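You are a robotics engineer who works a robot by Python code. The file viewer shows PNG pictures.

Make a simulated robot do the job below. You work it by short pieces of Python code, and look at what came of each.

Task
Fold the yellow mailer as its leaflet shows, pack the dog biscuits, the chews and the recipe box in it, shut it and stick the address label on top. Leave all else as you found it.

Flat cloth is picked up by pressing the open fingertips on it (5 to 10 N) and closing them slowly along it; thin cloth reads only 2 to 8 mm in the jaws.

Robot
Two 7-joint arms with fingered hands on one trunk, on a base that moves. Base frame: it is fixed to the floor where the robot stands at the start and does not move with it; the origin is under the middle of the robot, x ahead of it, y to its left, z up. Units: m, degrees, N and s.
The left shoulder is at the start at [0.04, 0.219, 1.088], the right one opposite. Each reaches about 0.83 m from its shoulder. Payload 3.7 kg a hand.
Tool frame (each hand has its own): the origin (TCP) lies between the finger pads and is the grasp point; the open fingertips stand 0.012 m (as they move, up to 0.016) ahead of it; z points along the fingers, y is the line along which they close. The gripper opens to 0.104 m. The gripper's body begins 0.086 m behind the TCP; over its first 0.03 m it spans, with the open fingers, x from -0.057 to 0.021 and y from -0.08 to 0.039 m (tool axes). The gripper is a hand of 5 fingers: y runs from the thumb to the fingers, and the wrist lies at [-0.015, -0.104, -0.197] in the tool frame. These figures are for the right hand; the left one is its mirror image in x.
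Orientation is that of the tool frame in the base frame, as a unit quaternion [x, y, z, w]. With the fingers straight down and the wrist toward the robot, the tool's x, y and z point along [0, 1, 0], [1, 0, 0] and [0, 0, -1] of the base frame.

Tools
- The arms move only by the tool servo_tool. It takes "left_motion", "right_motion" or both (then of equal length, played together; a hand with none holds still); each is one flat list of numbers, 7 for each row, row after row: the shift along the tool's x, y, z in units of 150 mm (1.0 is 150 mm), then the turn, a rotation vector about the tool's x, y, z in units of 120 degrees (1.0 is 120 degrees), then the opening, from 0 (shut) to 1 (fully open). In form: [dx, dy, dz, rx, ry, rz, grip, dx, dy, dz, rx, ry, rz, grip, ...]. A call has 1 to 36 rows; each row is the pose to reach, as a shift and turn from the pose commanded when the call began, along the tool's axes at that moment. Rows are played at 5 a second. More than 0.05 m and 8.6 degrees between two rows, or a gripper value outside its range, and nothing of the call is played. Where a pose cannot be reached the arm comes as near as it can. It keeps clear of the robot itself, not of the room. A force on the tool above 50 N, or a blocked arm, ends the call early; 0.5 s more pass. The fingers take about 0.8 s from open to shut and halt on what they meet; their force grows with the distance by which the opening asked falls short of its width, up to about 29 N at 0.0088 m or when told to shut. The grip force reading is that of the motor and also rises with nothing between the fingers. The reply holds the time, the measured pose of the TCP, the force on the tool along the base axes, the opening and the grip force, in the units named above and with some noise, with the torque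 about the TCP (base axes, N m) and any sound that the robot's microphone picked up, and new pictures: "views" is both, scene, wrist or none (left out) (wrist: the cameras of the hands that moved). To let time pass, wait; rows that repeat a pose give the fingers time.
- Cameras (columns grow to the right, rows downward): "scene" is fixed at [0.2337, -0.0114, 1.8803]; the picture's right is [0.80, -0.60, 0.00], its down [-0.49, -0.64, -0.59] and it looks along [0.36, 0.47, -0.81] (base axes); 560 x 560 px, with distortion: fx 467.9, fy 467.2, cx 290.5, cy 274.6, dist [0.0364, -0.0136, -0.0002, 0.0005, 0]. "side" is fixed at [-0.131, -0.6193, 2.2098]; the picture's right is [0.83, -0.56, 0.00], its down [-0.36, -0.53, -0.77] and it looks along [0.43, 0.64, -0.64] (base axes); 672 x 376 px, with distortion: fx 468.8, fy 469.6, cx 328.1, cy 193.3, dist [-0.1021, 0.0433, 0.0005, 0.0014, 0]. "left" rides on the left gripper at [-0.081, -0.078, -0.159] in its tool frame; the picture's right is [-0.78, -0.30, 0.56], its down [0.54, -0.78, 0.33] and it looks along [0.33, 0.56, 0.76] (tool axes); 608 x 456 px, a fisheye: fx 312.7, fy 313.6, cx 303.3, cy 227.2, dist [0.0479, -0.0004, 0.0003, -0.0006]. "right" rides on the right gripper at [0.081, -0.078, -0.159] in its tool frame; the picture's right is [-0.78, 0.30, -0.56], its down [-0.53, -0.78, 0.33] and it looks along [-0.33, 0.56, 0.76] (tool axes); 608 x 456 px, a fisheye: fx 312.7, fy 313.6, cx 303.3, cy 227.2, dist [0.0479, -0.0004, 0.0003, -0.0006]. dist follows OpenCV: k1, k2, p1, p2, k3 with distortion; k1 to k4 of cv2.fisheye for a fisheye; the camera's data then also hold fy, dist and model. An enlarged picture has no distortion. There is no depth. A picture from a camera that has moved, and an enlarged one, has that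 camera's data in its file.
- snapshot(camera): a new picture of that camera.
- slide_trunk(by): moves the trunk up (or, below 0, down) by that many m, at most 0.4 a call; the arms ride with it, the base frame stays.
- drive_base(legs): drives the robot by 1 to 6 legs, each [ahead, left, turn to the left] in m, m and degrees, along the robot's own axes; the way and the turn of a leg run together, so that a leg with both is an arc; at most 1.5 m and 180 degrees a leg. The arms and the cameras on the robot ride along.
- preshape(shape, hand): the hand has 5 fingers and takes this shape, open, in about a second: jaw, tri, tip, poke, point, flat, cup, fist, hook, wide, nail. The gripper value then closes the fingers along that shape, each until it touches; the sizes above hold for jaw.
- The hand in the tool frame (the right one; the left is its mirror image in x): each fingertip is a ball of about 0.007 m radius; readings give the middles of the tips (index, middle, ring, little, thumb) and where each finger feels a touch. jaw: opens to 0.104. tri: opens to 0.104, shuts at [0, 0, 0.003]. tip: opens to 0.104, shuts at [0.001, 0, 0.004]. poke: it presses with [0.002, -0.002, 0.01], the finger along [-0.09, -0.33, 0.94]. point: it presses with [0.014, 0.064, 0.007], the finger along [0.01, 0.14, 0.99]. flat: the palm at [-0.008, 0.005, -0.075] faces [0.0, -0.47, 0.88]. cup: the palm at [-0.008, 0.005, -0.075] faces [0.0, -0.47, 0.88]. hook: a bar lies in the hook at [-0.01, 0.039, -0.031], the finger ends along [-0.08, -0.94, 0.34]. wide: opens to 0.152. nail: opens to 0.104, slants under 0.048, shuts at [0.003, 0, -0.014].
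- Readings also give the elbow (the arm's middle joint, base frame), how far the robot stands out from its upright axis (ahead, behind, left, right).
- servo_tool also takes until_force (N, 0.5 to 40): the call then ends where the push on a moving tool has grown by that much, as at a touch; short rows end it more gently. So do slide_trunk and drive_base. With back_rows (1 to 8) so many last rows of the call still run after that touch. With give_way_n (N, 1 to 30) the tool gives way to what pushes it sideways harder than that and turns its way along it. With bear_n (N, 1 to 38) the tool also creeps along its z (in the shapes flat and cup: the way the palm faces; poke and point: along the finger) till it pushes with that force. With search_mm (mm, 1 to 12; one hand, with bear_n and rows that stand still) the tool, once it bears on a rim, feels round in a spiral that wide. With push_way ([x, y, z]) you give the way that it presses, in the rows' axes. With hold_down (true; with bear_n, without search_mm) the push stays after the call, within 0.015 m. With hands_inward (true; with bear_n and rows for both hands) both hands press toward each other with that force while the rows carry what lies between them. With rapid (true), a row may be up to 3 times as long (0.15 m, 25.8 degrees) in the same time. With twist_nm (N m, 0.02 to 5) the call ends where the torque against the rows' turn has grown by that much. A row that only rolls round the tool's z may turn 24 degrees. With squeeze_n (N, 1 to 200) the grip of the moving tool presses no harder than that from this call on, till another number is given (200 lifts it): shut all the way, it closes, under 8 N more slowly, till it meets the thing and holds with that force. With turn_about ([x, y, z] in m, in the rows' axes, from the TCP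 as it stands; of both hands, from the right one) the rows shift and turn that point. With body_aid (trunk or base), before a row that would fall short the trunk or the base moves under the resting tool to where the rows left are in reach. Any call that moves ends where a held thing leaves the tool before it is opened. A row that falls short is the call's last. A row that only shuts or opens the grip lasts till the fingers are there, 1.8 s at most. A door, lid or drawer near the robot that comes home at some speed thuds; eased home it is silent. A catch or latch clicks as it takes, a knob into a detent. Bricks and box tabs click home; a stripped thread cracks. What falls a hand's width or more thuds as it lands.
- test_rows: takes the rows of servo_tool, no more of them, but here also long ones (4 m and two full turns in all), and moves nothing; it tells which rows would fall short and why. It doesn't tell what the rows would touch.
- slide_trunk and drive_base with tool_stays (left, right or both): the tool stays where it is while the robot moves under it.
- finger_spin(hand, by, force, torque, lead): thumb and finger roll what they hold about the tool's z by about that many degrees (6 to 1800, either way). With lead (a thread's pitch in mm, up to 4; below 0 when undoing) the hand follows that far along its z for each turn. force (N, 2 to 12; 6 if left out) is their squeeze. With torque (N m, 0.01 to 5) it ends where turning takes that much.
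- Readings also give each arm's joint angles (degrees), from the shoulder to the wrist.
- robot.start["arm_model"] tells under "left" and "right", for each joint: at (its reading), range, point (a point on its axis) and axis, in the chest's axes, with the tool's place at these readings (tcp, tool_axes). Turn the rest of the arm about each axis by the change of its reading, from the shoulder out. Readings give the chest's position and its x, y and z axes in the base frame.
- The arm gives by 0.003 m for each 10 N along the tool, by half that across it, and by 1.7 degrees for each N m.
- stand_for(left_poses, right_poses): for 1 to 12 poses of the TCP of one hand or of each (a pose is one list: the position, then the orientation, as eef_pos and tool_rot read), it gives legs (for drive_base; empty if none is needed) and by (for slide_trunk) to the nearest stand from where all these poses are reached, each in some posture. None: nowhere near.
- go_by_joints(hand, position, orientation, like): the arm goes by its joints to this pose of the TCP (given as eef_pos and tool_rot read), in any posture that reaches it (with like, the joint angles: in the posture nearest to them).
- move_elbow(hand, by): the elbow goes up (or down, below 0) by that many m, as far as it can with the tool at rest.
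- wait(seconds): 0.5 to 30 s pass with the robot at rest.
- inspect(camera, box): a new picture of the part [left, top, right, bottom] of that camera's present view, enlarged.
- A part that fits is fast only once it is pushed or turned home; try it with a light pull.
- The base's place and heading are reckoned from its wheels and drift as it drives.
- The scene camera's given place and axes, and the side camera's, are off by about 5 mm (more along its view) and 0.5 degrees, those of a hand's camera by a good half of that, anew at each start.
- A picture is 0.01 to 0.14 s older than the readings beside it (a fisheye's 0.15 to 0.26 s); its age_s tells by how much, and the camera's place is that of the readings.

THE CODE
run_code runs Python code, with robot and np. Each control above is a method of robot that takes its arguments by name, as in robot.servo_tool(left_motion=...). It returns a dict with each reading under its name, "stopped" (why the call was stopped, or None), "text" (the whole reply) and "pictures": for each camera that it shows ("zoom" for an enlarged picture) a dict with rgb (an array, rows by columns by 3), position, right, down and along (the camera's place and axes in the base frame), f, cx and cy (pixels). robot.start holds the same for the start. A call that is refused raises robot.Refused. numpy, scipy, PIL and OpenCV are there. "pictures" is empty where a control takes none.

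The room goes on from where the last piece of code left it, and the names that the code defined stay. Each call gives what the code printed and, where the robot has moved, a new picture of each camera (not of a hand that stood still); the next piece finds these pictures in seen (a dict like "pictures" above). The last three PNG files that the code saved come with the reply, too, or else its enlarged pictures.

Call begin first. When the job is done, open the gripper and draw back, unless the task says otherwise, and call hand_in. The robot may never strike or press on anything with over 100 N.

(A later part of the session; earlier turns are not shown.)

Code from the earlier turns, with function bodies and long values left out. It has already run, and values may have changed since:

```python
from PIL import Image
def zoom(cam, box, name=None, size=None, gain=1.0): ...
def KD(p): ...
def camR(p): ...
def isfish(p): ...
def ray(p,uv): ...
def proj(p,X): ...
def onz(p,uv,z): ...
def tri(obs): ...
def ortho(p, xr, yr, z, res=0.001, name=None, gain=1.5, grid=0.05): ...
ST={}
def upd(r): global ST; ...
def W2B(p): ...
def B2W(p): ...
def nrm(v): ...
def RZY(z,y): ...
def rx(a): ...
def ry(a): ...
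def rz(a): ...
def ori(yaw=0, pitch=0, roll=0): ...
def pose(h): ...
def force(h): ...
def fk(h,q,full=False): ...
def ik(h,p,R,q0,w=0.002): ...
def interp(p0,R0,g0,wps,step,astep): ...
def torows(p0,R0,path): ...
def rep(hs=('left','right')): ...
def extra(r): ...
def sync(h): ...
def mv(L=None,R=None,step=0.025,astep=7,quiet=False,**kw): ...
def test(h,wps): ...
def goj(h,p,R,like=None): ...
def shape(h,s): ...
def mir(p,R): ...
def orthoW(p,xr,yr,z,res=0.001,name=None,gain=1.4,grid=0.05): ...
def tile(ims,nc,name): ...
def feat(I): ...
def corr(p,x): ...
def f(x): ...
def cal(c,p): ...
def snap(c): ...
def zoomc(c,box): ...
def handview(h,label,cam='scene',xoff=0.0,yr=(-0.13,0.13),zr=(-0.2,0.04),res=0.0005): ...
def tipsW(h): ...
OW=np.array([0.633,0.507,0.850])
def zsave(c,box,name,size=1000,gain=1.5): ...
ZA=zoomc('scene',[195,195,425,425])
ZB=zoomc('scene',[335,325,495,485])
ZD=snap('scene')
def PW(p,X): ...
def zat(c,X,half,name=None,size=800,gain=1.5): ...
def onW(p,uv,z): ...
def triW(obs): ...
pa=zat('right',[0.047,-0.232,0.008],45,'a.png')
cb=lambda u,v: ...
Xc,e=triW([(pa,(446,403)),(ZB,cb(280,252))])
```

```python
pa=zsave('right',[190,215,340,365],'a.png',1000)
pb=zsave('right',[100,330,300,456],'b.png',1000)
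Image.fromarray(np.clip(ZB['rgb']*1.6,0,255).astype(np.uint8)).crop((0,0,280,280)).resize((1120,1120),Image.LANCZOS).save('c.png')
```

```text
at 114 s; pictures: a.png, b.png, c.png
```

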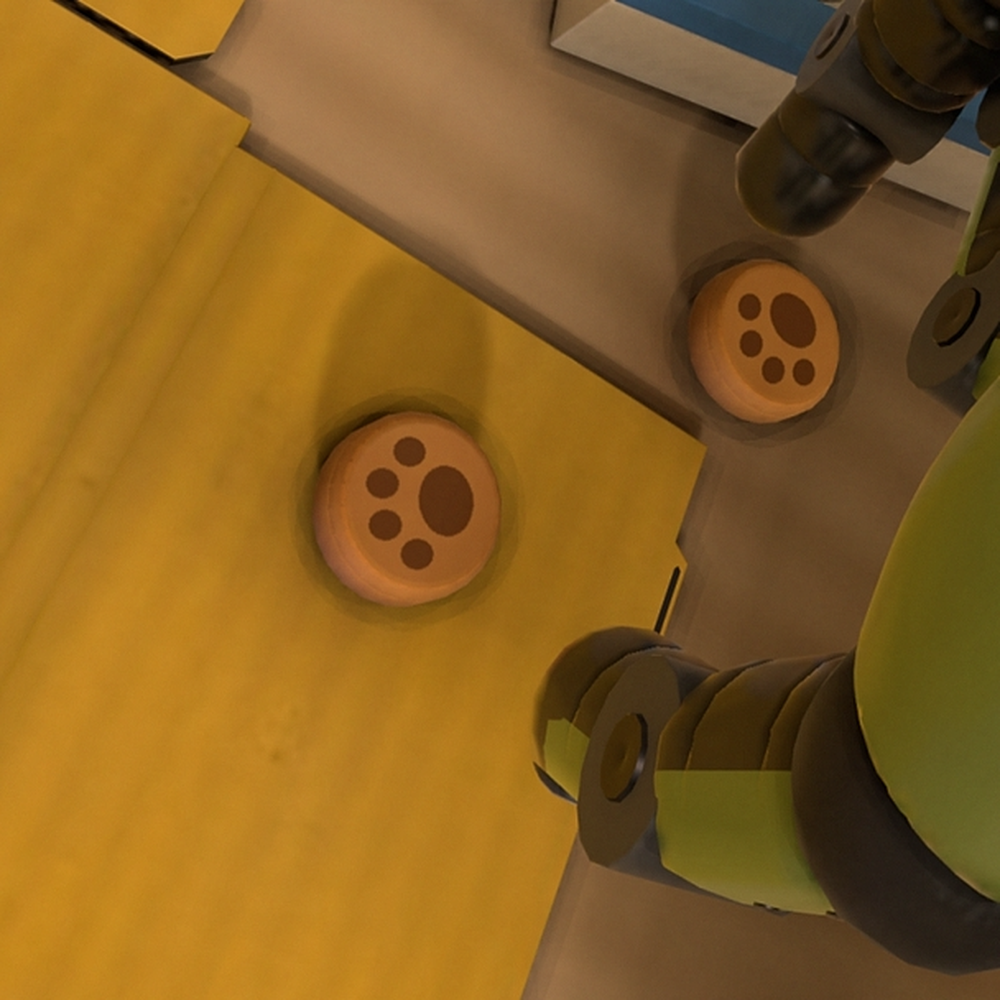

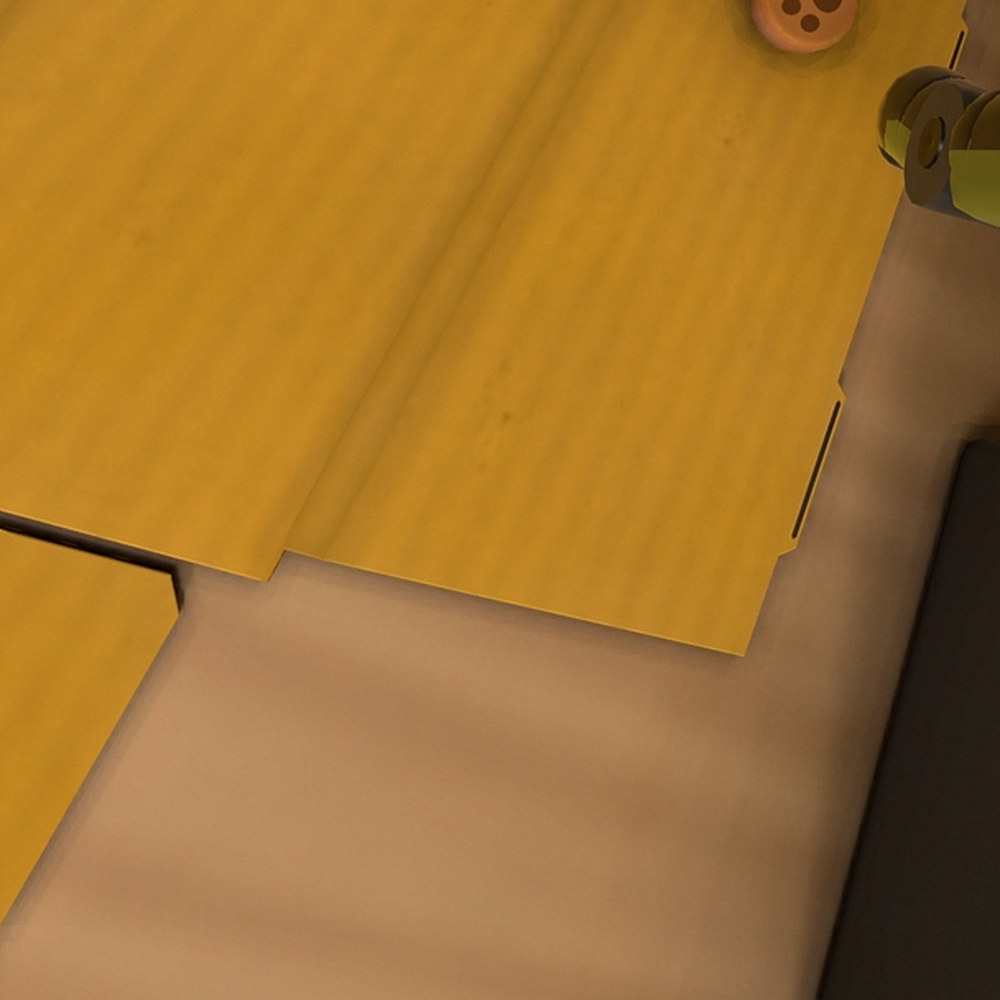

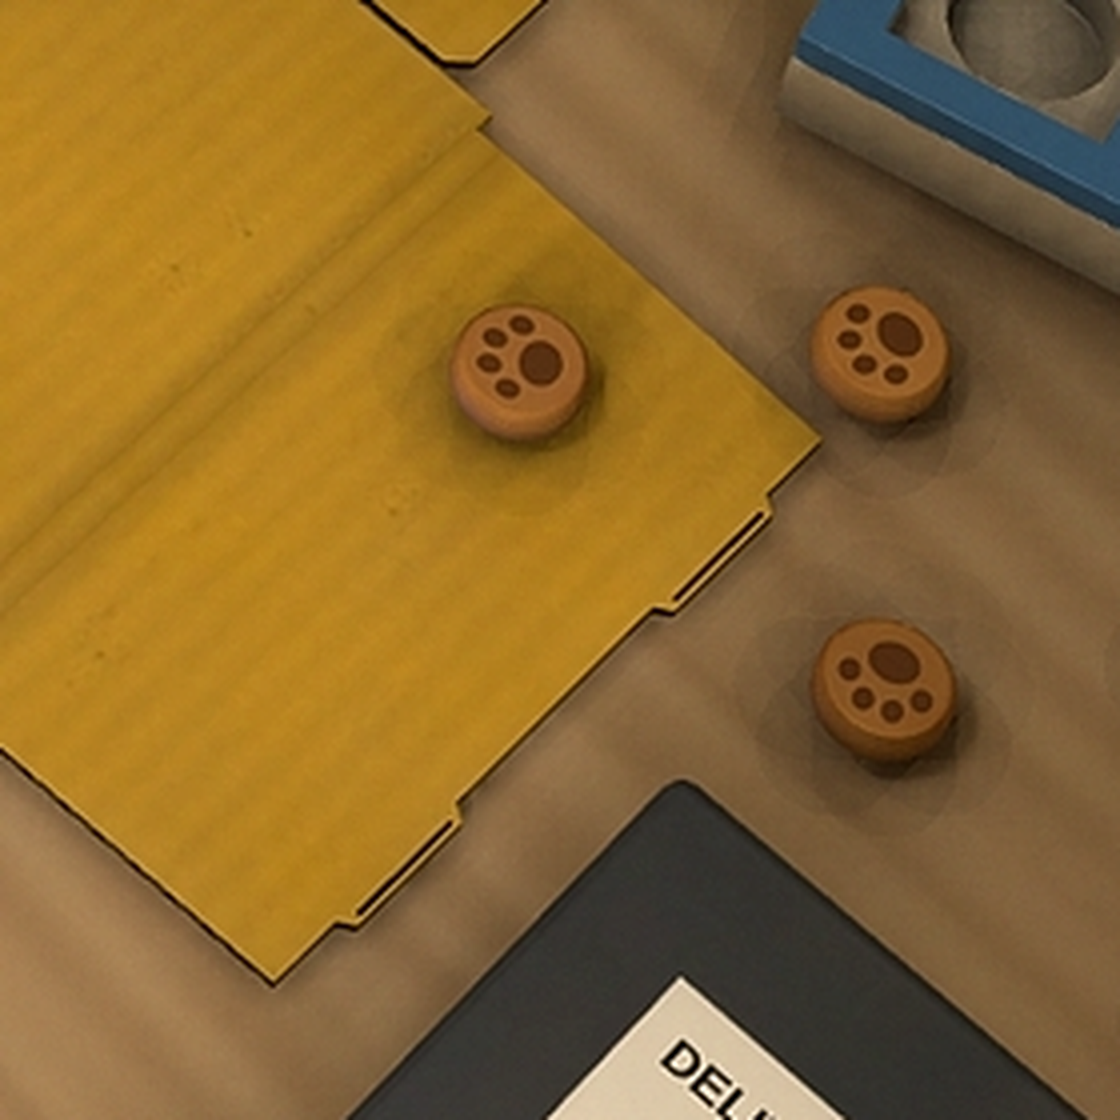

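```python
cb=lambda u,v:(u/4-0.375,v/4-0.375)
print('treat',triW([(pa,(445,500)),(ZB,cb(541,363))]))
print('neigh',triW([(pa,(793,320)),(ZB,cb(900,334))]))
print('corner',triW([(pa,(707,447)),(ZB,cb(821,440))]))
print('step',triW([(pa,(250,121)),(ZB,cb(491,115))]))
print('ear',triW([(pa,(212,52)),(ZB,cb(476,60))]))
print('corner2',triW([(pb,(745,656)),(ZB,cb(274,982))]))
```

```text
treat (array([ 0.046 , -0.2355,  0.0206]), array([0.0009, 0.0009]))
neigh (array([ 0.0953, -0.274 ,  0.0199]), array([0.0011, 0.0011]))
corner (array([ 0.0774, -0.2747,  0.0058]), array([0.0008, 0.0008]))
step (array([ 0.0837, -0.1942,  0.0061]), array([0.0009, 0.0009]))
ear (array([ 0.0894, -0.1853,  0.0067]), array([0.0012, 0.0012]))
corner2 (array([-0.063 , -0.2759,  0.0065]), array([0.0004, 0.0004]))
at 114 s; pictures: none, as the robot has not moved
```

```python
TR0=onW(pa,(407,508),0.009)[0]; print(TR0,onW(ZB,cb(520,372),0.009))
mv(R=[([TR0[0],TR0[1]-0.0005,0.035],None,0.42)])
r=mv(R=[([TR0[0],TR0[1]-0.0005,0.0145],None,0.42)],step=0.004,until_force=3)
print(tipsW('right')[[0,4]])
zat('right',TR0,70,'a.png')
```

```text
[ 0.046  -0.2351  0.009 ] [[ 0.0488 -0.2316  0.009 ]]
  R p [ 0.046  -0.2388  0.0365] F [-0.3 -0.3 -0.6] w 0.0415 gf 0.0 q [ 59  50 -71  96  41 -62  52]
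  >> right_touch: [-, -, -, -, [0.0037, -0.0332, 0.0124]]
  R p [ 0.0462 -0.2356  0.0148] F [-0.1 -1.1  1.6] w 0.0437 gf 0.1 q [ 57  49 -72  94  39 -59  54]
[[ 0.0747 -0.2353  0.0109]
 [ 0.016  -0.2347  0.0113]]
at 116 s; pictures: scene, right, side, a.png
```

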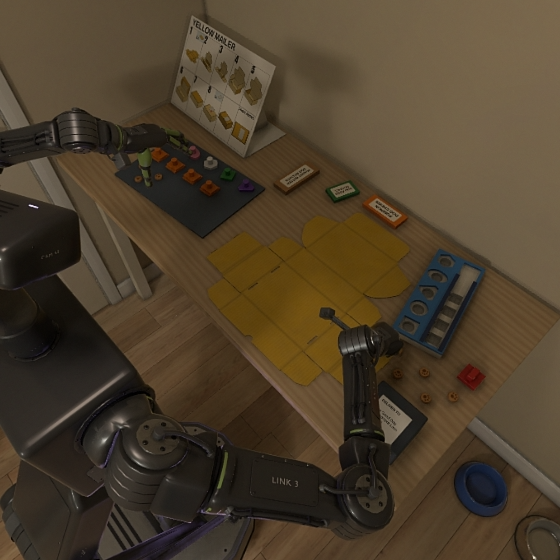

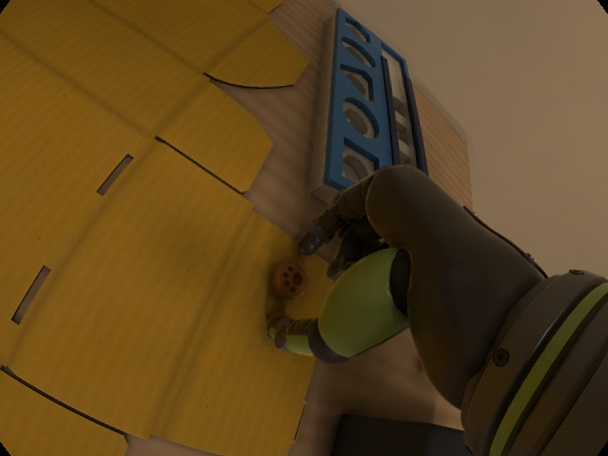

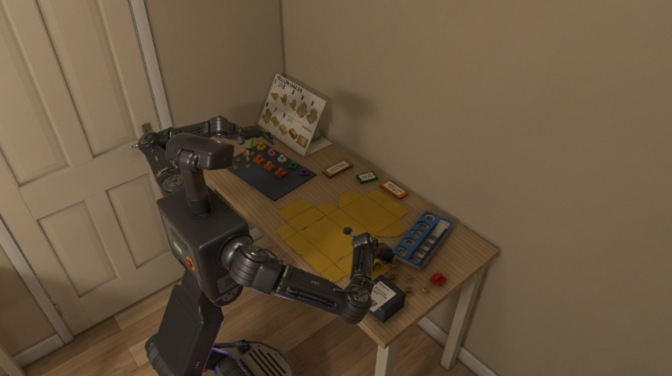

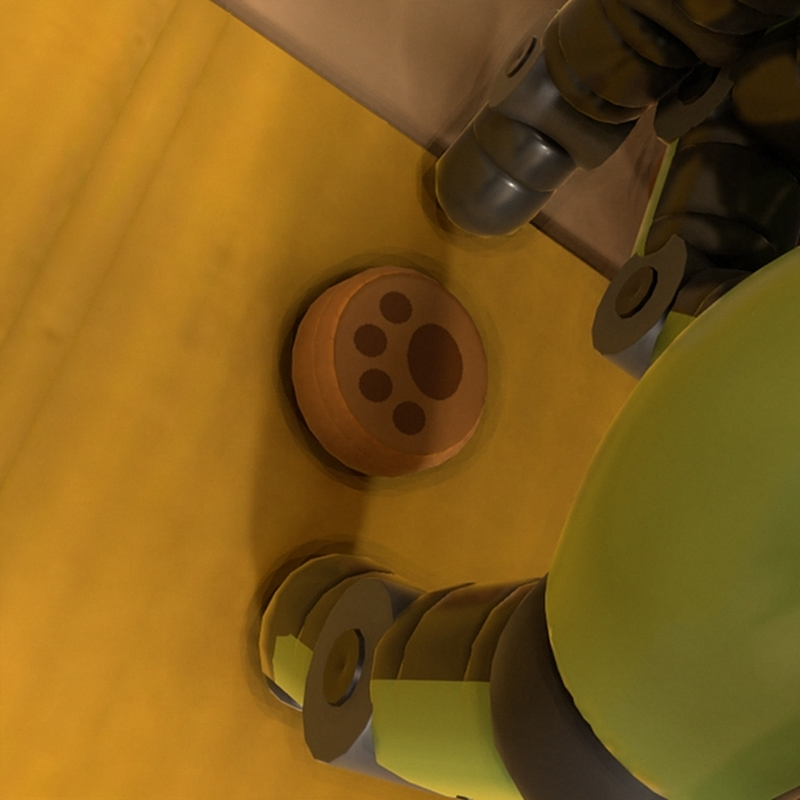

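```python
mv(R=[([TR0[0],TR0[1],0.0155],None,0.42)],quiet=True)
r=mv(R=[(None,None,0.25,3),(None,None,0.0,2),(None,None,0.0,4)],squeeze_n=6)
print(tipsW('right')[[0,4]])
r=mv(R=[([TR0[0],TR0[1],0.05],None)],step=0.008)
zat('right',[TR0[0],TR0[1],0.045],70,'a.png')
```

```text
>> right_touch: [-, -, -, -, [0.0042, -0.0349, 0.012]]
  >> right_touch: [[0.0014, 0.0111, 0.0023], -, -, -, [0.001, -0.0129, 0.0032]]
  R p [ 0.0457 -0.2349  0.0157] F [-1.4 -0.6  0.9] w 0.0214 gf 6.2 q [ 57  49 -72  94  39 -59  54]
[[ 0.0618 -0.2352  0.0127]
 [ 0.0297 -0.2353  0.0121]]
  >> stopped in row 4 (right hand): the held thing left the tool; the commanded pose is now the measured one
  STOPPED: stopped in row 4 (right hand): the held thing left the tool; the commanded pose is now the measured one
  R p [ 0.0467 -0.2331  0.0337] F [ 0.2  1.  -0.3] w 0.0082 gf 0.0 q [ 58  49 -72  96  40 -61  53]
at 120 s; pictures: scene, right, side, a.png
```

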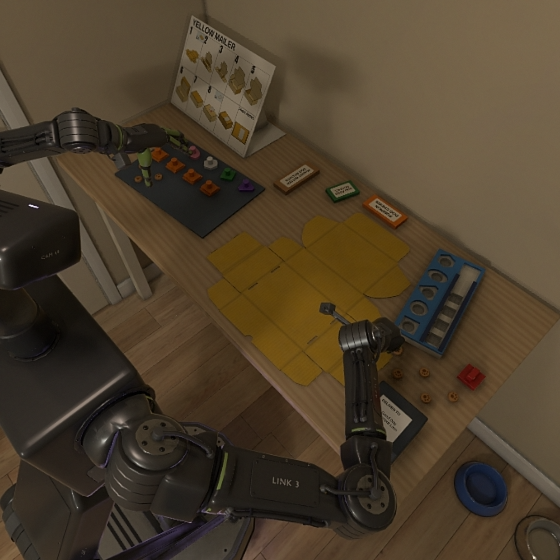

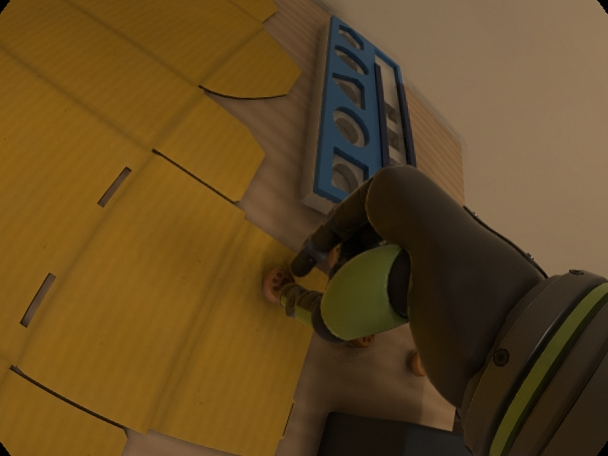

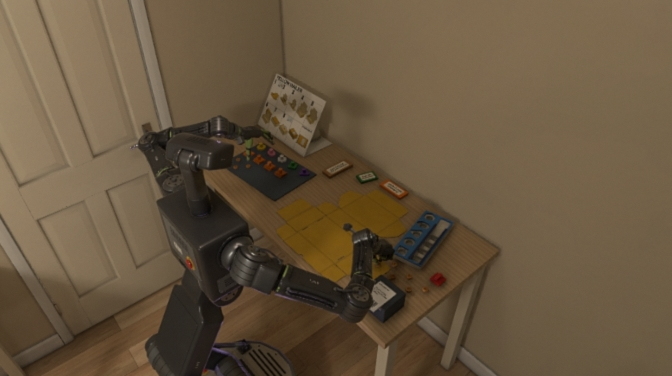

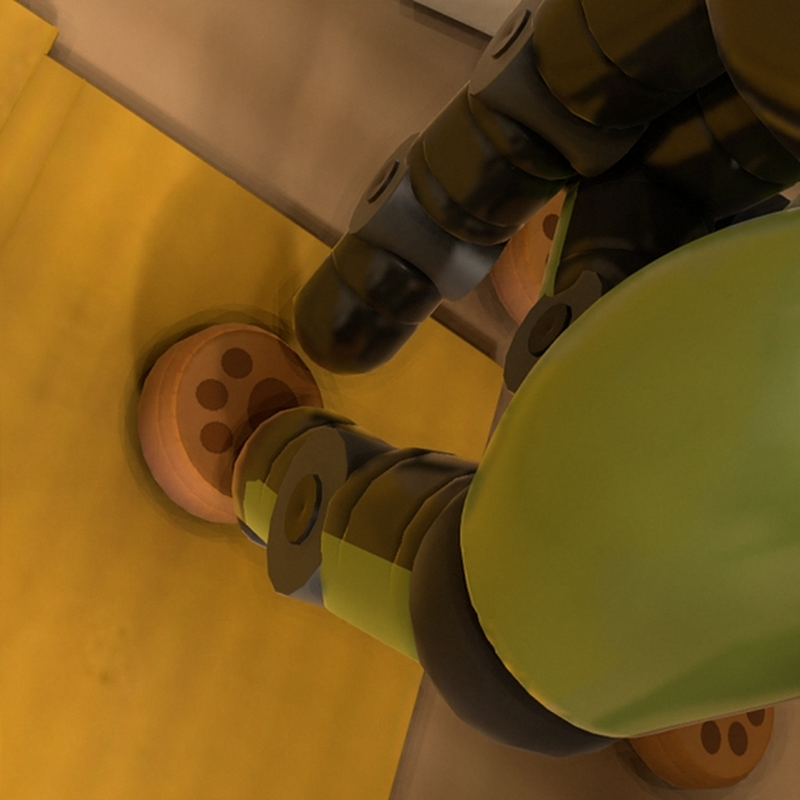

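```python
mv(R=[([TR0[0],TR0[1],0.05],None)],quiet=True)
shape('right','nail')
mv(R=[([TR0[0],TR0[1],0.03],None,0.35,2),(None,None,0.35,4)],squeeze_n=5)
print(ST['right_fingertips'])
pa=zat('right',TR0,70,'a.png')
print(onW(pa,(400,400),0.009))
```

```text
right nail [[-0.0003, 0.0567, 0.0025], [-0.0085, -0.0048, -0.048], [-0.0253, -0.0066, -0.0564], [-0.0374, -0.0078, -0.0636], [-0.0001, -0.0542, 0.0027]]
  R p [ 0.0441 -0.2356  0.03  ] F [-0.5 -0.5 -0.1] w 0.0369 gf 0.0 q [ 58  49 -71  96  40 -61  53]
[[0.0023, 0.0256, -0.0137], [-0.0095, -0.0044, -0.0486], [-0.0259, -0.007, -0.0563], [-0.0361, -0.0085, -0.0635], [0.0007, -0.0269, -0.0155]]
[[ 0.0426 -0.2347  0.009 ]]
at 123 s; pictures: scene, right, side, a.png
```

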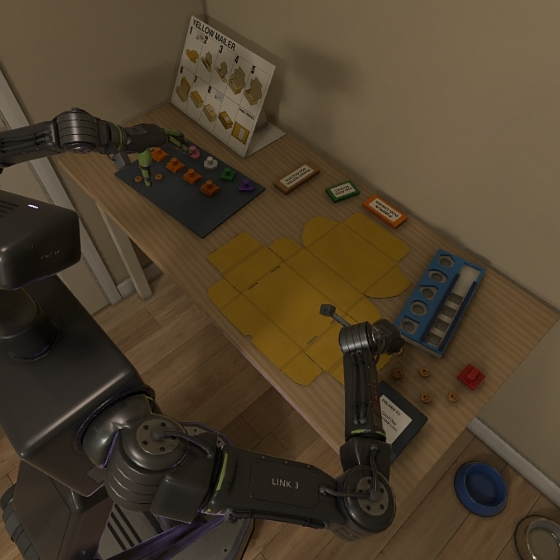

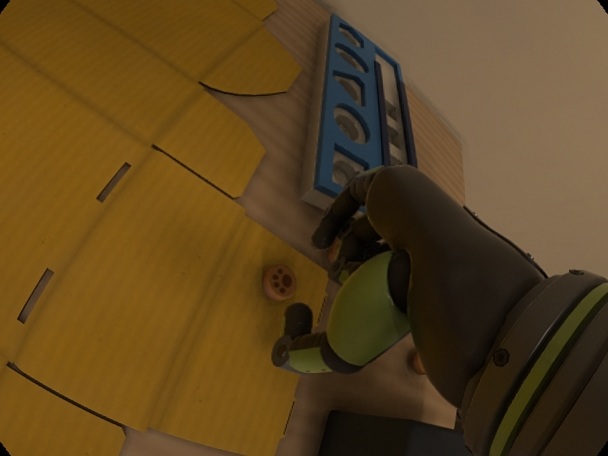

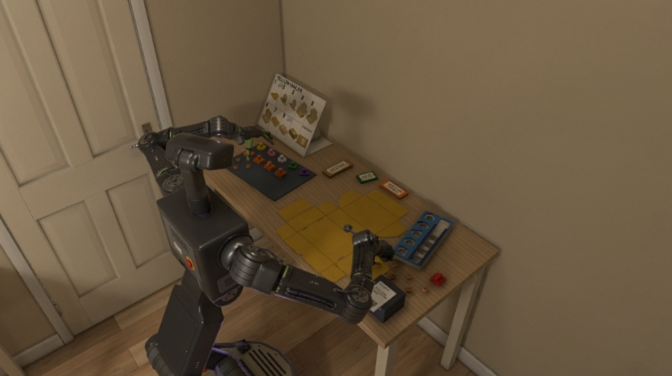

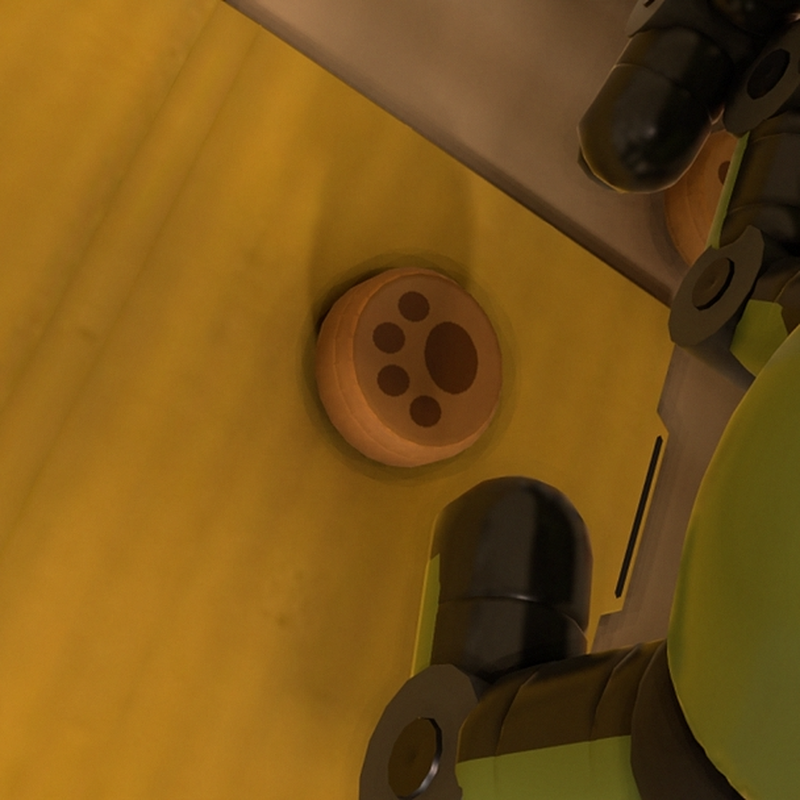

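```python
T1=onW(pa,(410,367),0.009)[0]; print(T1)
tx,ty=T1[0]+0.0005,T1[1]-0.0015
mv(R=[([tx,ty,0.012],None)],quiet=True)
r=mv(R=[([tx,ty,-0.007],None)],step=0.002,until_force=2.5)
r=mv(R=[(None,None,0.0,1),(None,None,0.0,6)],squeeze_n=5,bear_n=2)
print(tipsW('right')[[0,4]]); print(ST['right_fingertips'])
GT=pose('right')[0].copy()
r=mv(R=[(GT+[0,0,0.03],None)],step=0.006)
zat('right',[TR0[0],TR0[1],0.04],70,'a.png')
```

```text
[ 0.047  -0.2344  0.009 ]
  >> right_touch: [[0.0054, 0.0214, -0.0068], -, -, -, -]
  >> stopped in row 10 (right hand): the force on the tool changed by as much as was asked; the commanded pose now lies on the row's line, as far along as the tool got
  STOPPED: stopped in row 10 (right hand): the force on the tool changed by as much as was asked; the commanded pose now lies on the row's line, as far along as the tool got
  R p [ 0.0503 -0.234  -0.0032] F [-0.9 -0.8  1.1] w 0.0364 gf 0.1 q [ 55  47 -72  91  37 -57  53]
  >> right_touch: [[0.003, 0.0086, -0.012], -, -, -, [0.0012, -0.0147, -0.015]]
  R p [ 0.0494 -0.2347 -0.004 ] F [-1.   0.9  3.9] w 0.0180 gf 4.7 q [ 55  47 -72  91  37 -57  53]
[[ 0.0623 -0.232   0.0107]
 [ 0.029  -0.2329  0.0108]]
[[0.0027, 0.0129, -0.0147], [-0.0082, -0.0023, -0.057], [-0.0249, -0.0059, -0.0648], [-0.0374, -0.0067, -0.0684], [0.0018, -0.0204, -0.0149]]
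  >> stopped in row 5 (right hand): the held thing left the tool; the commanded pose is now the measured one
  STOPPED: stopped in row 5 (right hand): the held thing left the tool; the commanded pose is now the measured one
  R p [ 0.0503 -0.2354  0.0167] F [-0.1  0.3  0.7] w 0.0076 gf 5.4 q [ 56  48 -70  93  39 -59  52]
at 132 s; pictures: scene, right, side, a.png
```

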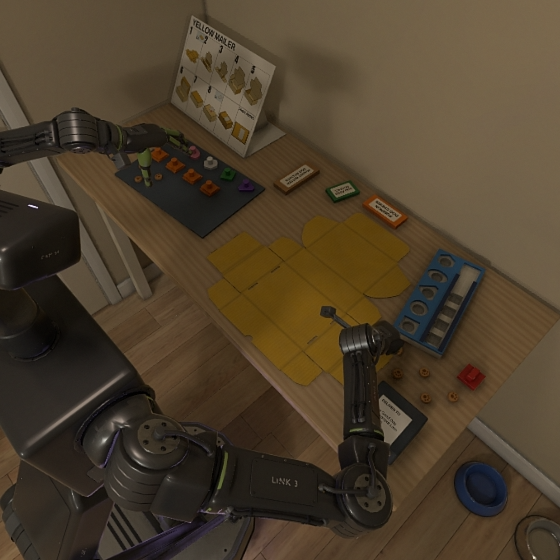

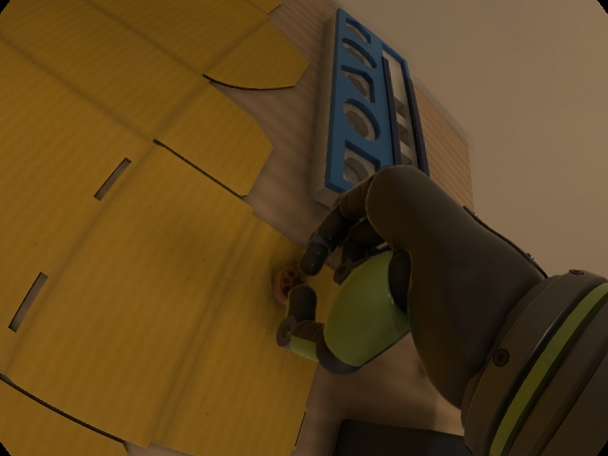

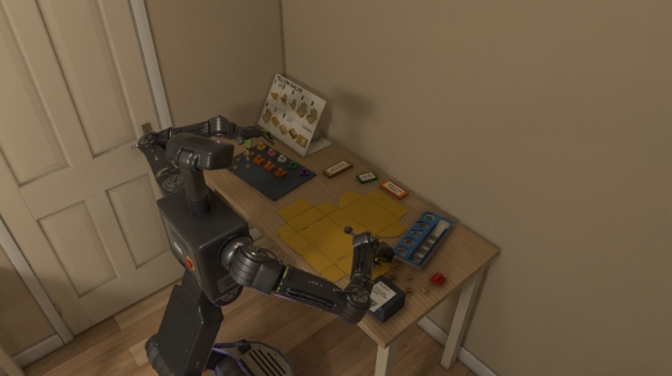

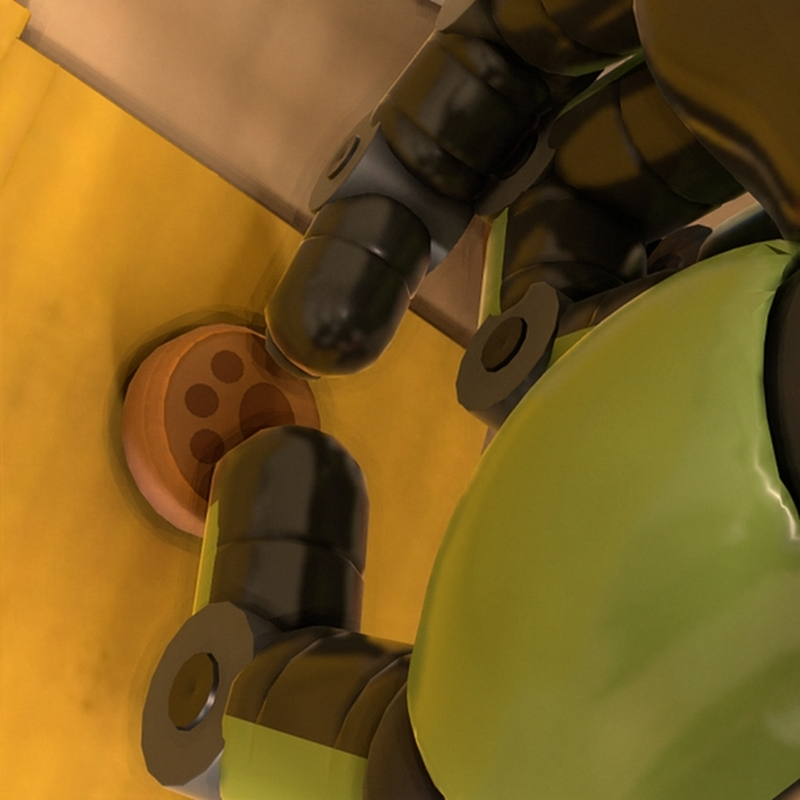

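```python
mv(R=[([tx,ty,0.02],None,0.35,2),(None,None,0.35,4)],quiet=True)
mv(R=[([tx,ty,-0.001],None)],step=0.004)
r=mv(R=[([tx+0.018,ty,-0.001],None)],step=0.0015,until_force=3)
r=upd(robot.wait(seconds=0.6)); rep(['right']); extra(r); print(tipsW('right')[[0,4]])
pa=zat('right',TR0,70,'a.png')
```

```text
R p [ 0.0462 -0.2374 -0.003 ] F [0.  0.1 0.7] w 0.0368 gf 0.0 q [ 54  48 -71  92  37 -57  53]
  >> right_touch: [-, -, -, -, [0.0028, -0.0217, -0.0148]]
  >> stopped in row 9 (right hand): the force on the tool changed by as much as was asked; the commanded pose now lies on the row's line, as far along as the tool got
  STOPPED: stopped in row 9 (right hand): the force on the tool changed by as much as was asked; the commanded pose now lies on the row's line, as far along as the tool got
  R p [ 0.0554 -0.2347 -0.0008] F [-2.1 -0.8  0.4] w 0.0371 gf 0.1 q [ 55  46 -70  90  38 -57  52]
  R p [ 0.055  -0.2352 -0.0012] F [-2.7 -1.   0.8] w 0.0366 gf 0.1 q [ 55  46 -70  90  38 -57  52]
  >> right_touch: [-, -, -, -, [0.0028, -0.0213, -0.0151]]
[[ 0.0817 -0.2337  0.0128]
 [ 0.0284 -0.2334  0.0131]]
at 137 s; pictures: scene, right, side, a.png
```

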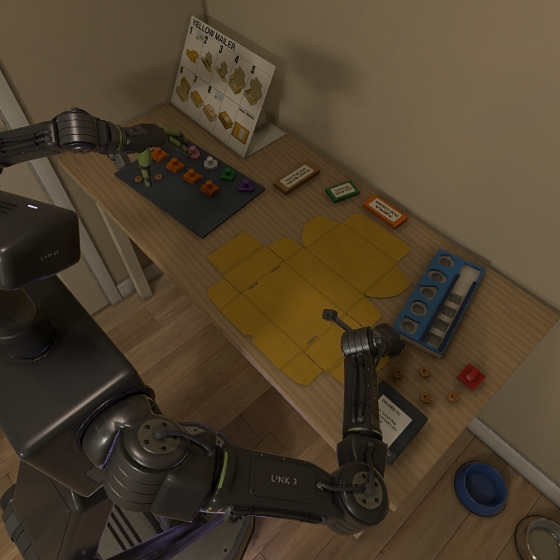

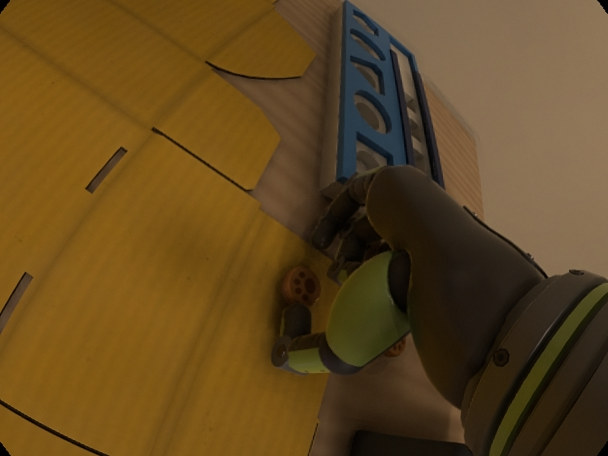

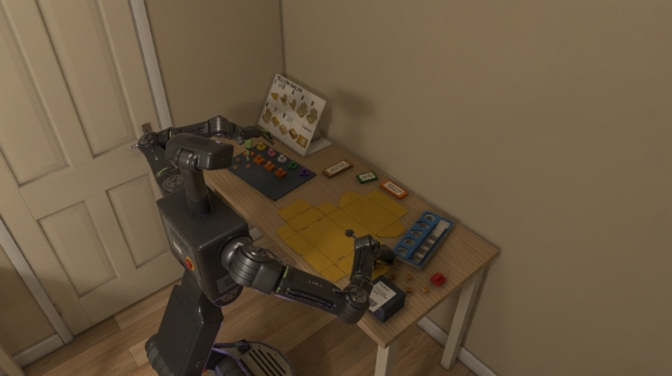

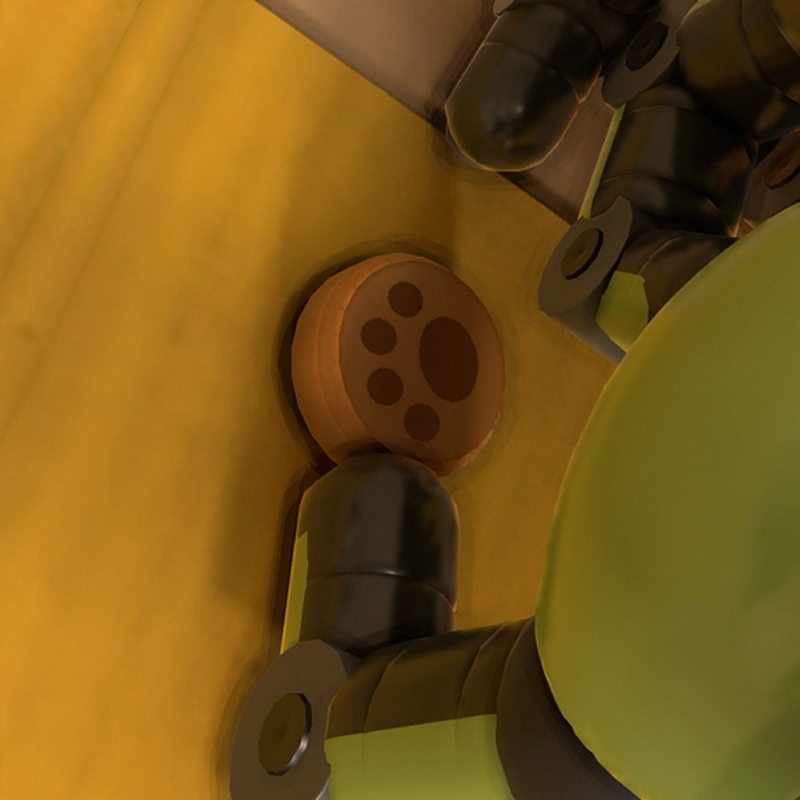

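```python
mv(R=[([tx,ty,0.0],None),([tx,ty,0.1],None)],quiet=True)
shape('right','jaw')
mv(R=[([0.0,-0.13,0.1],ori(75,0),1),([0.0,-0.13,0.03],None,1)],squeeze_n=200)
r=mv(R=[([0.0,-0.13,0.005],None)],step=0.003,until_force=3)
r=mv(R=[(None,None,None,4)],bear_n=8)
p=pose('right')[0]
r=mv(R=[(p+[-0.015,0,0],None)],step=0.003,bear_n=8)
print(tipsW('right'))
pa=snap('right'); orthoW(pa,(-0.2,0.2),(-0.32,0.32),0.002,0.0006,'a.png',1.5,grid=0.02)
```

```text
right jaw [[0.0061, 0.058, 0.0032], [-0.0108, 0.0524, 0.0047], [-0.0277, 0.0497, 0.002], [-0.0421, 0.045, -0.013], [0.0006, -0.0574, 0.0015]]
  R p [ 0.0027 -0.1313  0.0303] F [-0.3  0.2 -0.7] w 0.0981 gf 0.1 q [ 59  40 -68  82  92 -59 -44]
  >> right_touch: [-, [-0.0088, 0.0616, 0.0117], -, -, -]
  >> stopped in row 7 (right hand): the force on the tool changed by as much as was asked; the commanded pose now lies on the row's line, as far along as the tool got
  STOPPED: stopped in row 7 (right hand): the force on the tool changed by as much as was asked; the commanded pose now lies on the row's line, as far along as the tool got
  R p [ 0.0014 -0.1289  0.0135] F [-0.3  0.3  0.4] w 0.0981 gf 0.0 q [ 58  40 -68  81  92 -58 -45]
  >> right_touch: [-, [-0.0087, 0.0618, 0.0104], -, -, [0.0011, -0.0583, 0.0094]]
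  R p [ 0.0009 -0.129   0.0125] F [-1.2 -1.9  7.4] w 0.0975 gf 0.0 q [ 57  40 -68  81  92 -57 -46]
  >> right_touch: [-, [-0.0092, 0.0639, 0.0117], -, -, [-0.0002, -0.0603, 0.0081]]
  R p [-0.0124 -0.1281  0.0126] F [3.8 1.  6.8] w 0.0973 gf 0.1 q [ 56  42 -68  85  90 -56 -43]
[[-0.0029 -0.0717  0.0108]
 [ 0.0147 -0.0725  0.0112]
 [ 0.0299 -0.0774  0.0128]
 [ 0.0441 -0.0862  0.0324]
 [-0.0281 -0.1855  0.0109]]
at 148 s; pictures: scene, right, side, a.png
```

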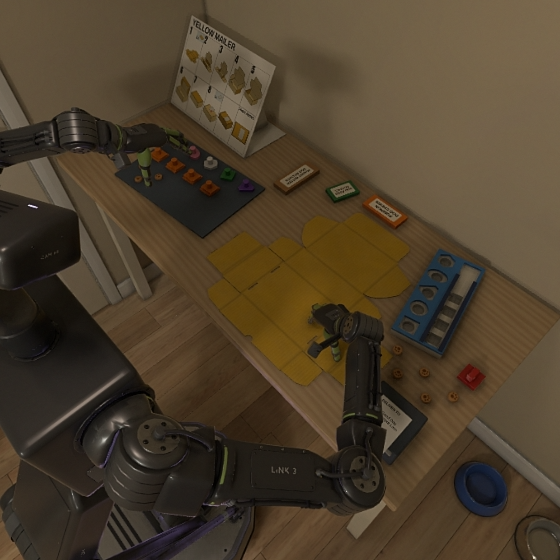

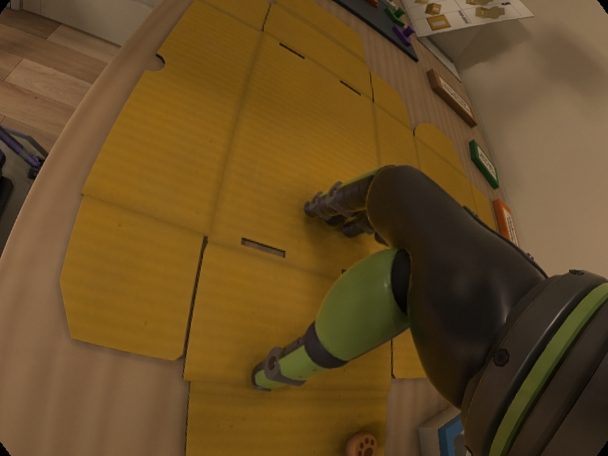

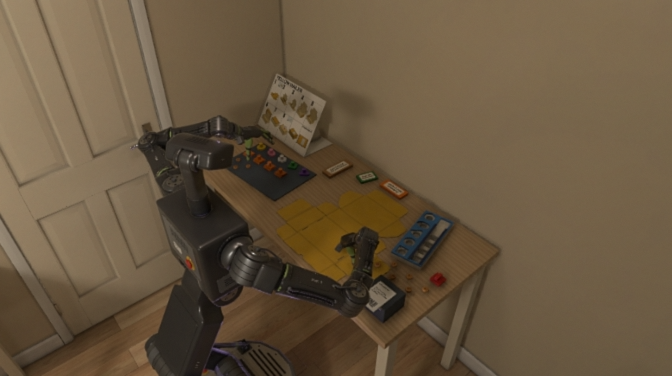

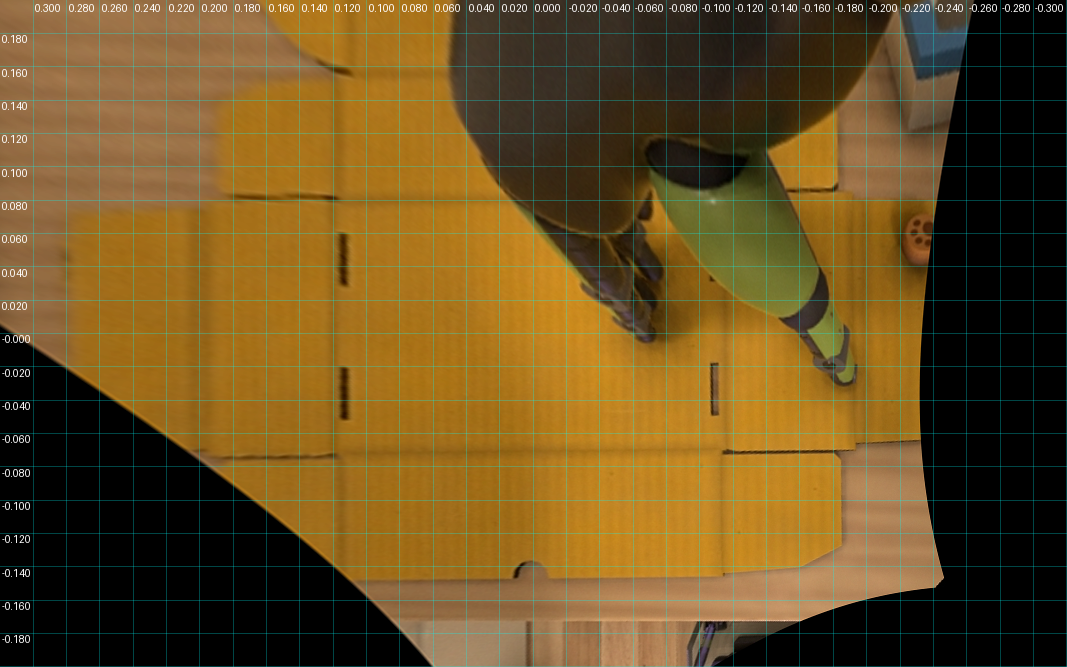

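```python
p=pose('right')[0]
mv(R=[(p+[0,0,0.08],None)],quiet=True)
shape('right','flat')
upd(robot.wait(seconds=0.5)); print(ST['right_fingertips'])
def TCPfor(pt,R,off): return np.asarray(pt,float)-R@np.asarray(off,float)
Rf=ori(30,-5)
tp=np.array(ST['right_fingertips']); print((tp@Rf.T))
```

```text
right flat [[0.011, 0.0944, -0.0216], [-0.0096, 0.101, -0.015], [-0.0314, 0.092, -0.0196], [-0.0551, 0.073, -0.0332], [0.0465, 0.0532, -0.046]]
[[0.0116, 0.0945, -0.0209], [-0.0113, 0.1058, -0.0195], [-0.0332, 0.0978, -0.0237], [-0.0551, 0.073, -0.0332], [0.0406, 0.0572, -0.0471]]
[[ 0.0773  0.058   0.0126]
 [ 0.0984  0.0438  0.0102]
 [ 0.1028  0.021   0.0151]
 [ 0.093  -0.0099  0.0267]
 [ 0.0326  0.0657  0.0419]]
at 152 s; pictures: scene, right, side
```

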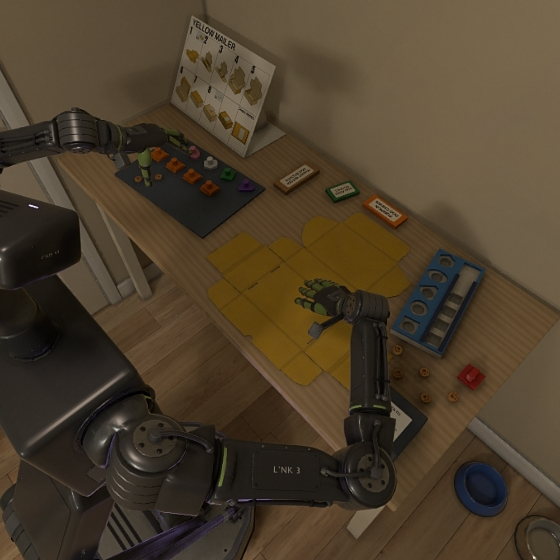

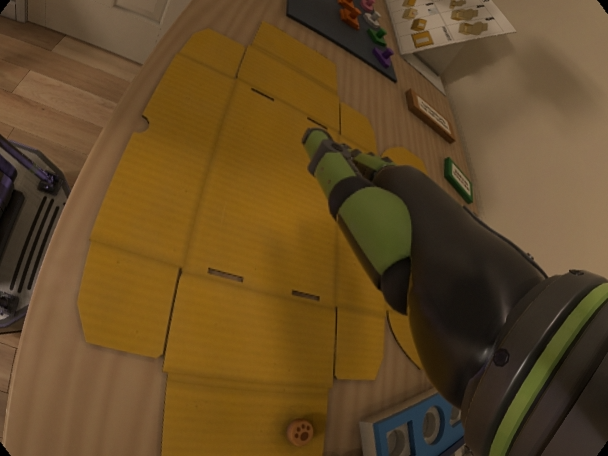

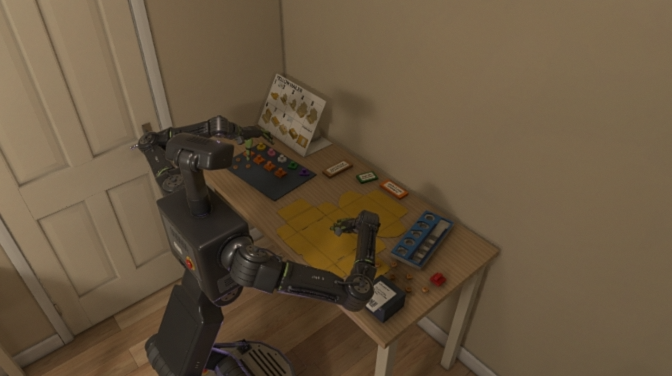

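```python
Rf=ori(30,0); off=np.array([-0.011,0.1,-0.02])
mv(R=[(TCPfor([0.02,-0.03,0.05],Rf,off),Rf),(TCPfor([0.02,-0.03,0.02],Rf,off),Rf)])
r=mv(R=[(TCPfor([0.02,-0.03,0.0],Rf,off),Rf)],step=0.003,until_force=3)
r=mv(R=[(None,None,None,4)],bear_n=6,push_way=[0,0,1])
for i in range(3):
    p=pose('right')[0]
    r=mv(R=[(p+[-0.005,0,0],None),(None,None,None,2)],step=0.0025,bear_n=6,push_way=[0,0,1])
print(tipsW('right'))
pa=snap('right'); orthoW(pa,(-0.2,0.3),(-0.32,0.32),0.002,0.0006,'a.png',1.5,grid=0.02)
pa=zoomc('scene',[195,195,425,425]); orthoW(pa,(-0.2,0.42),(-0.32,0.32),0.002,0.0006,'b.png',1.5,grid=0.02)
```

```text
R p [-0.0719 -0.0704  0.0008] F [-0.3  0.2 -0.6] w 0.0000 gf 0.0 q [ 47  40 -71 113  32 -64  43]
  >> right_touch: [-, [-0.0116, 0.1072, -0.0149], -, -, -]
  >> stopped in row 7 (right hand): the force on the tool changed by as much as was asked; the commanded pose now lies on the row's line, as far along as the tool got
  STOPPED: stopped in row 7 (right hand): the force on the tool changed by as much as was asked; the commanded pose now lies on the row's line, as far along as the tool got
  R p [-0.0704 -0.0697 -0.0135] F [0.1 0.6 1.6] w 0.0000 gf 0.1 q [ 45  40 -72 112  30 -61  43]
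  >> right_touch: [-, [-0.011, 0.1076, -0.0158], -, -, -]
  R p [-0.0718 -0.0699 -0.0146] F [ 0.8 -0.1  3.1] w 0.0000 gf 0.0 q [ 45  40 -72 111  29 -61  43]
  >> right_touch: [-, [-0.0125, 0.1079, -0.0164], -, -, -]
  R p [-0.0728 -0.0692 -0.0153] F [2.5 0.5 5.9] w 0.0960 gf 0.1 q [ 44  40 -72 112  28 -61  44]
  >> right_touch: [-, [-0.0114, 0.106, -0.0158], -, -, -]
  R p [-0.0794 -0.0692 -0.0151] F [2.8 0.1 6.2] w 0.0960 gf 0.2 q [ 44  40 -72 113  27 -61  44]
  >> right_touch: [-, [-0.0098, 0.1057, -0.0145], -, -, -]
  R p [-0.0841 -0.0702 -0.0151] F [1.4 0.2 6.5] w 0.0960 gf 0.1 q [ 43  40 -72 114  26 -61  45]
[[-0.0075 -0.0121  0.0126]
 [ 0.0119 -0.026   0.007 ]
 [ 0.0165 -0.0506  0.0118]
 [ 0.0054 -0.0806  0.0213]
 [-0.0561 -0.0071  0.0336]]
at 161 s; pictures: scene, right, side, a.png, b.png
```

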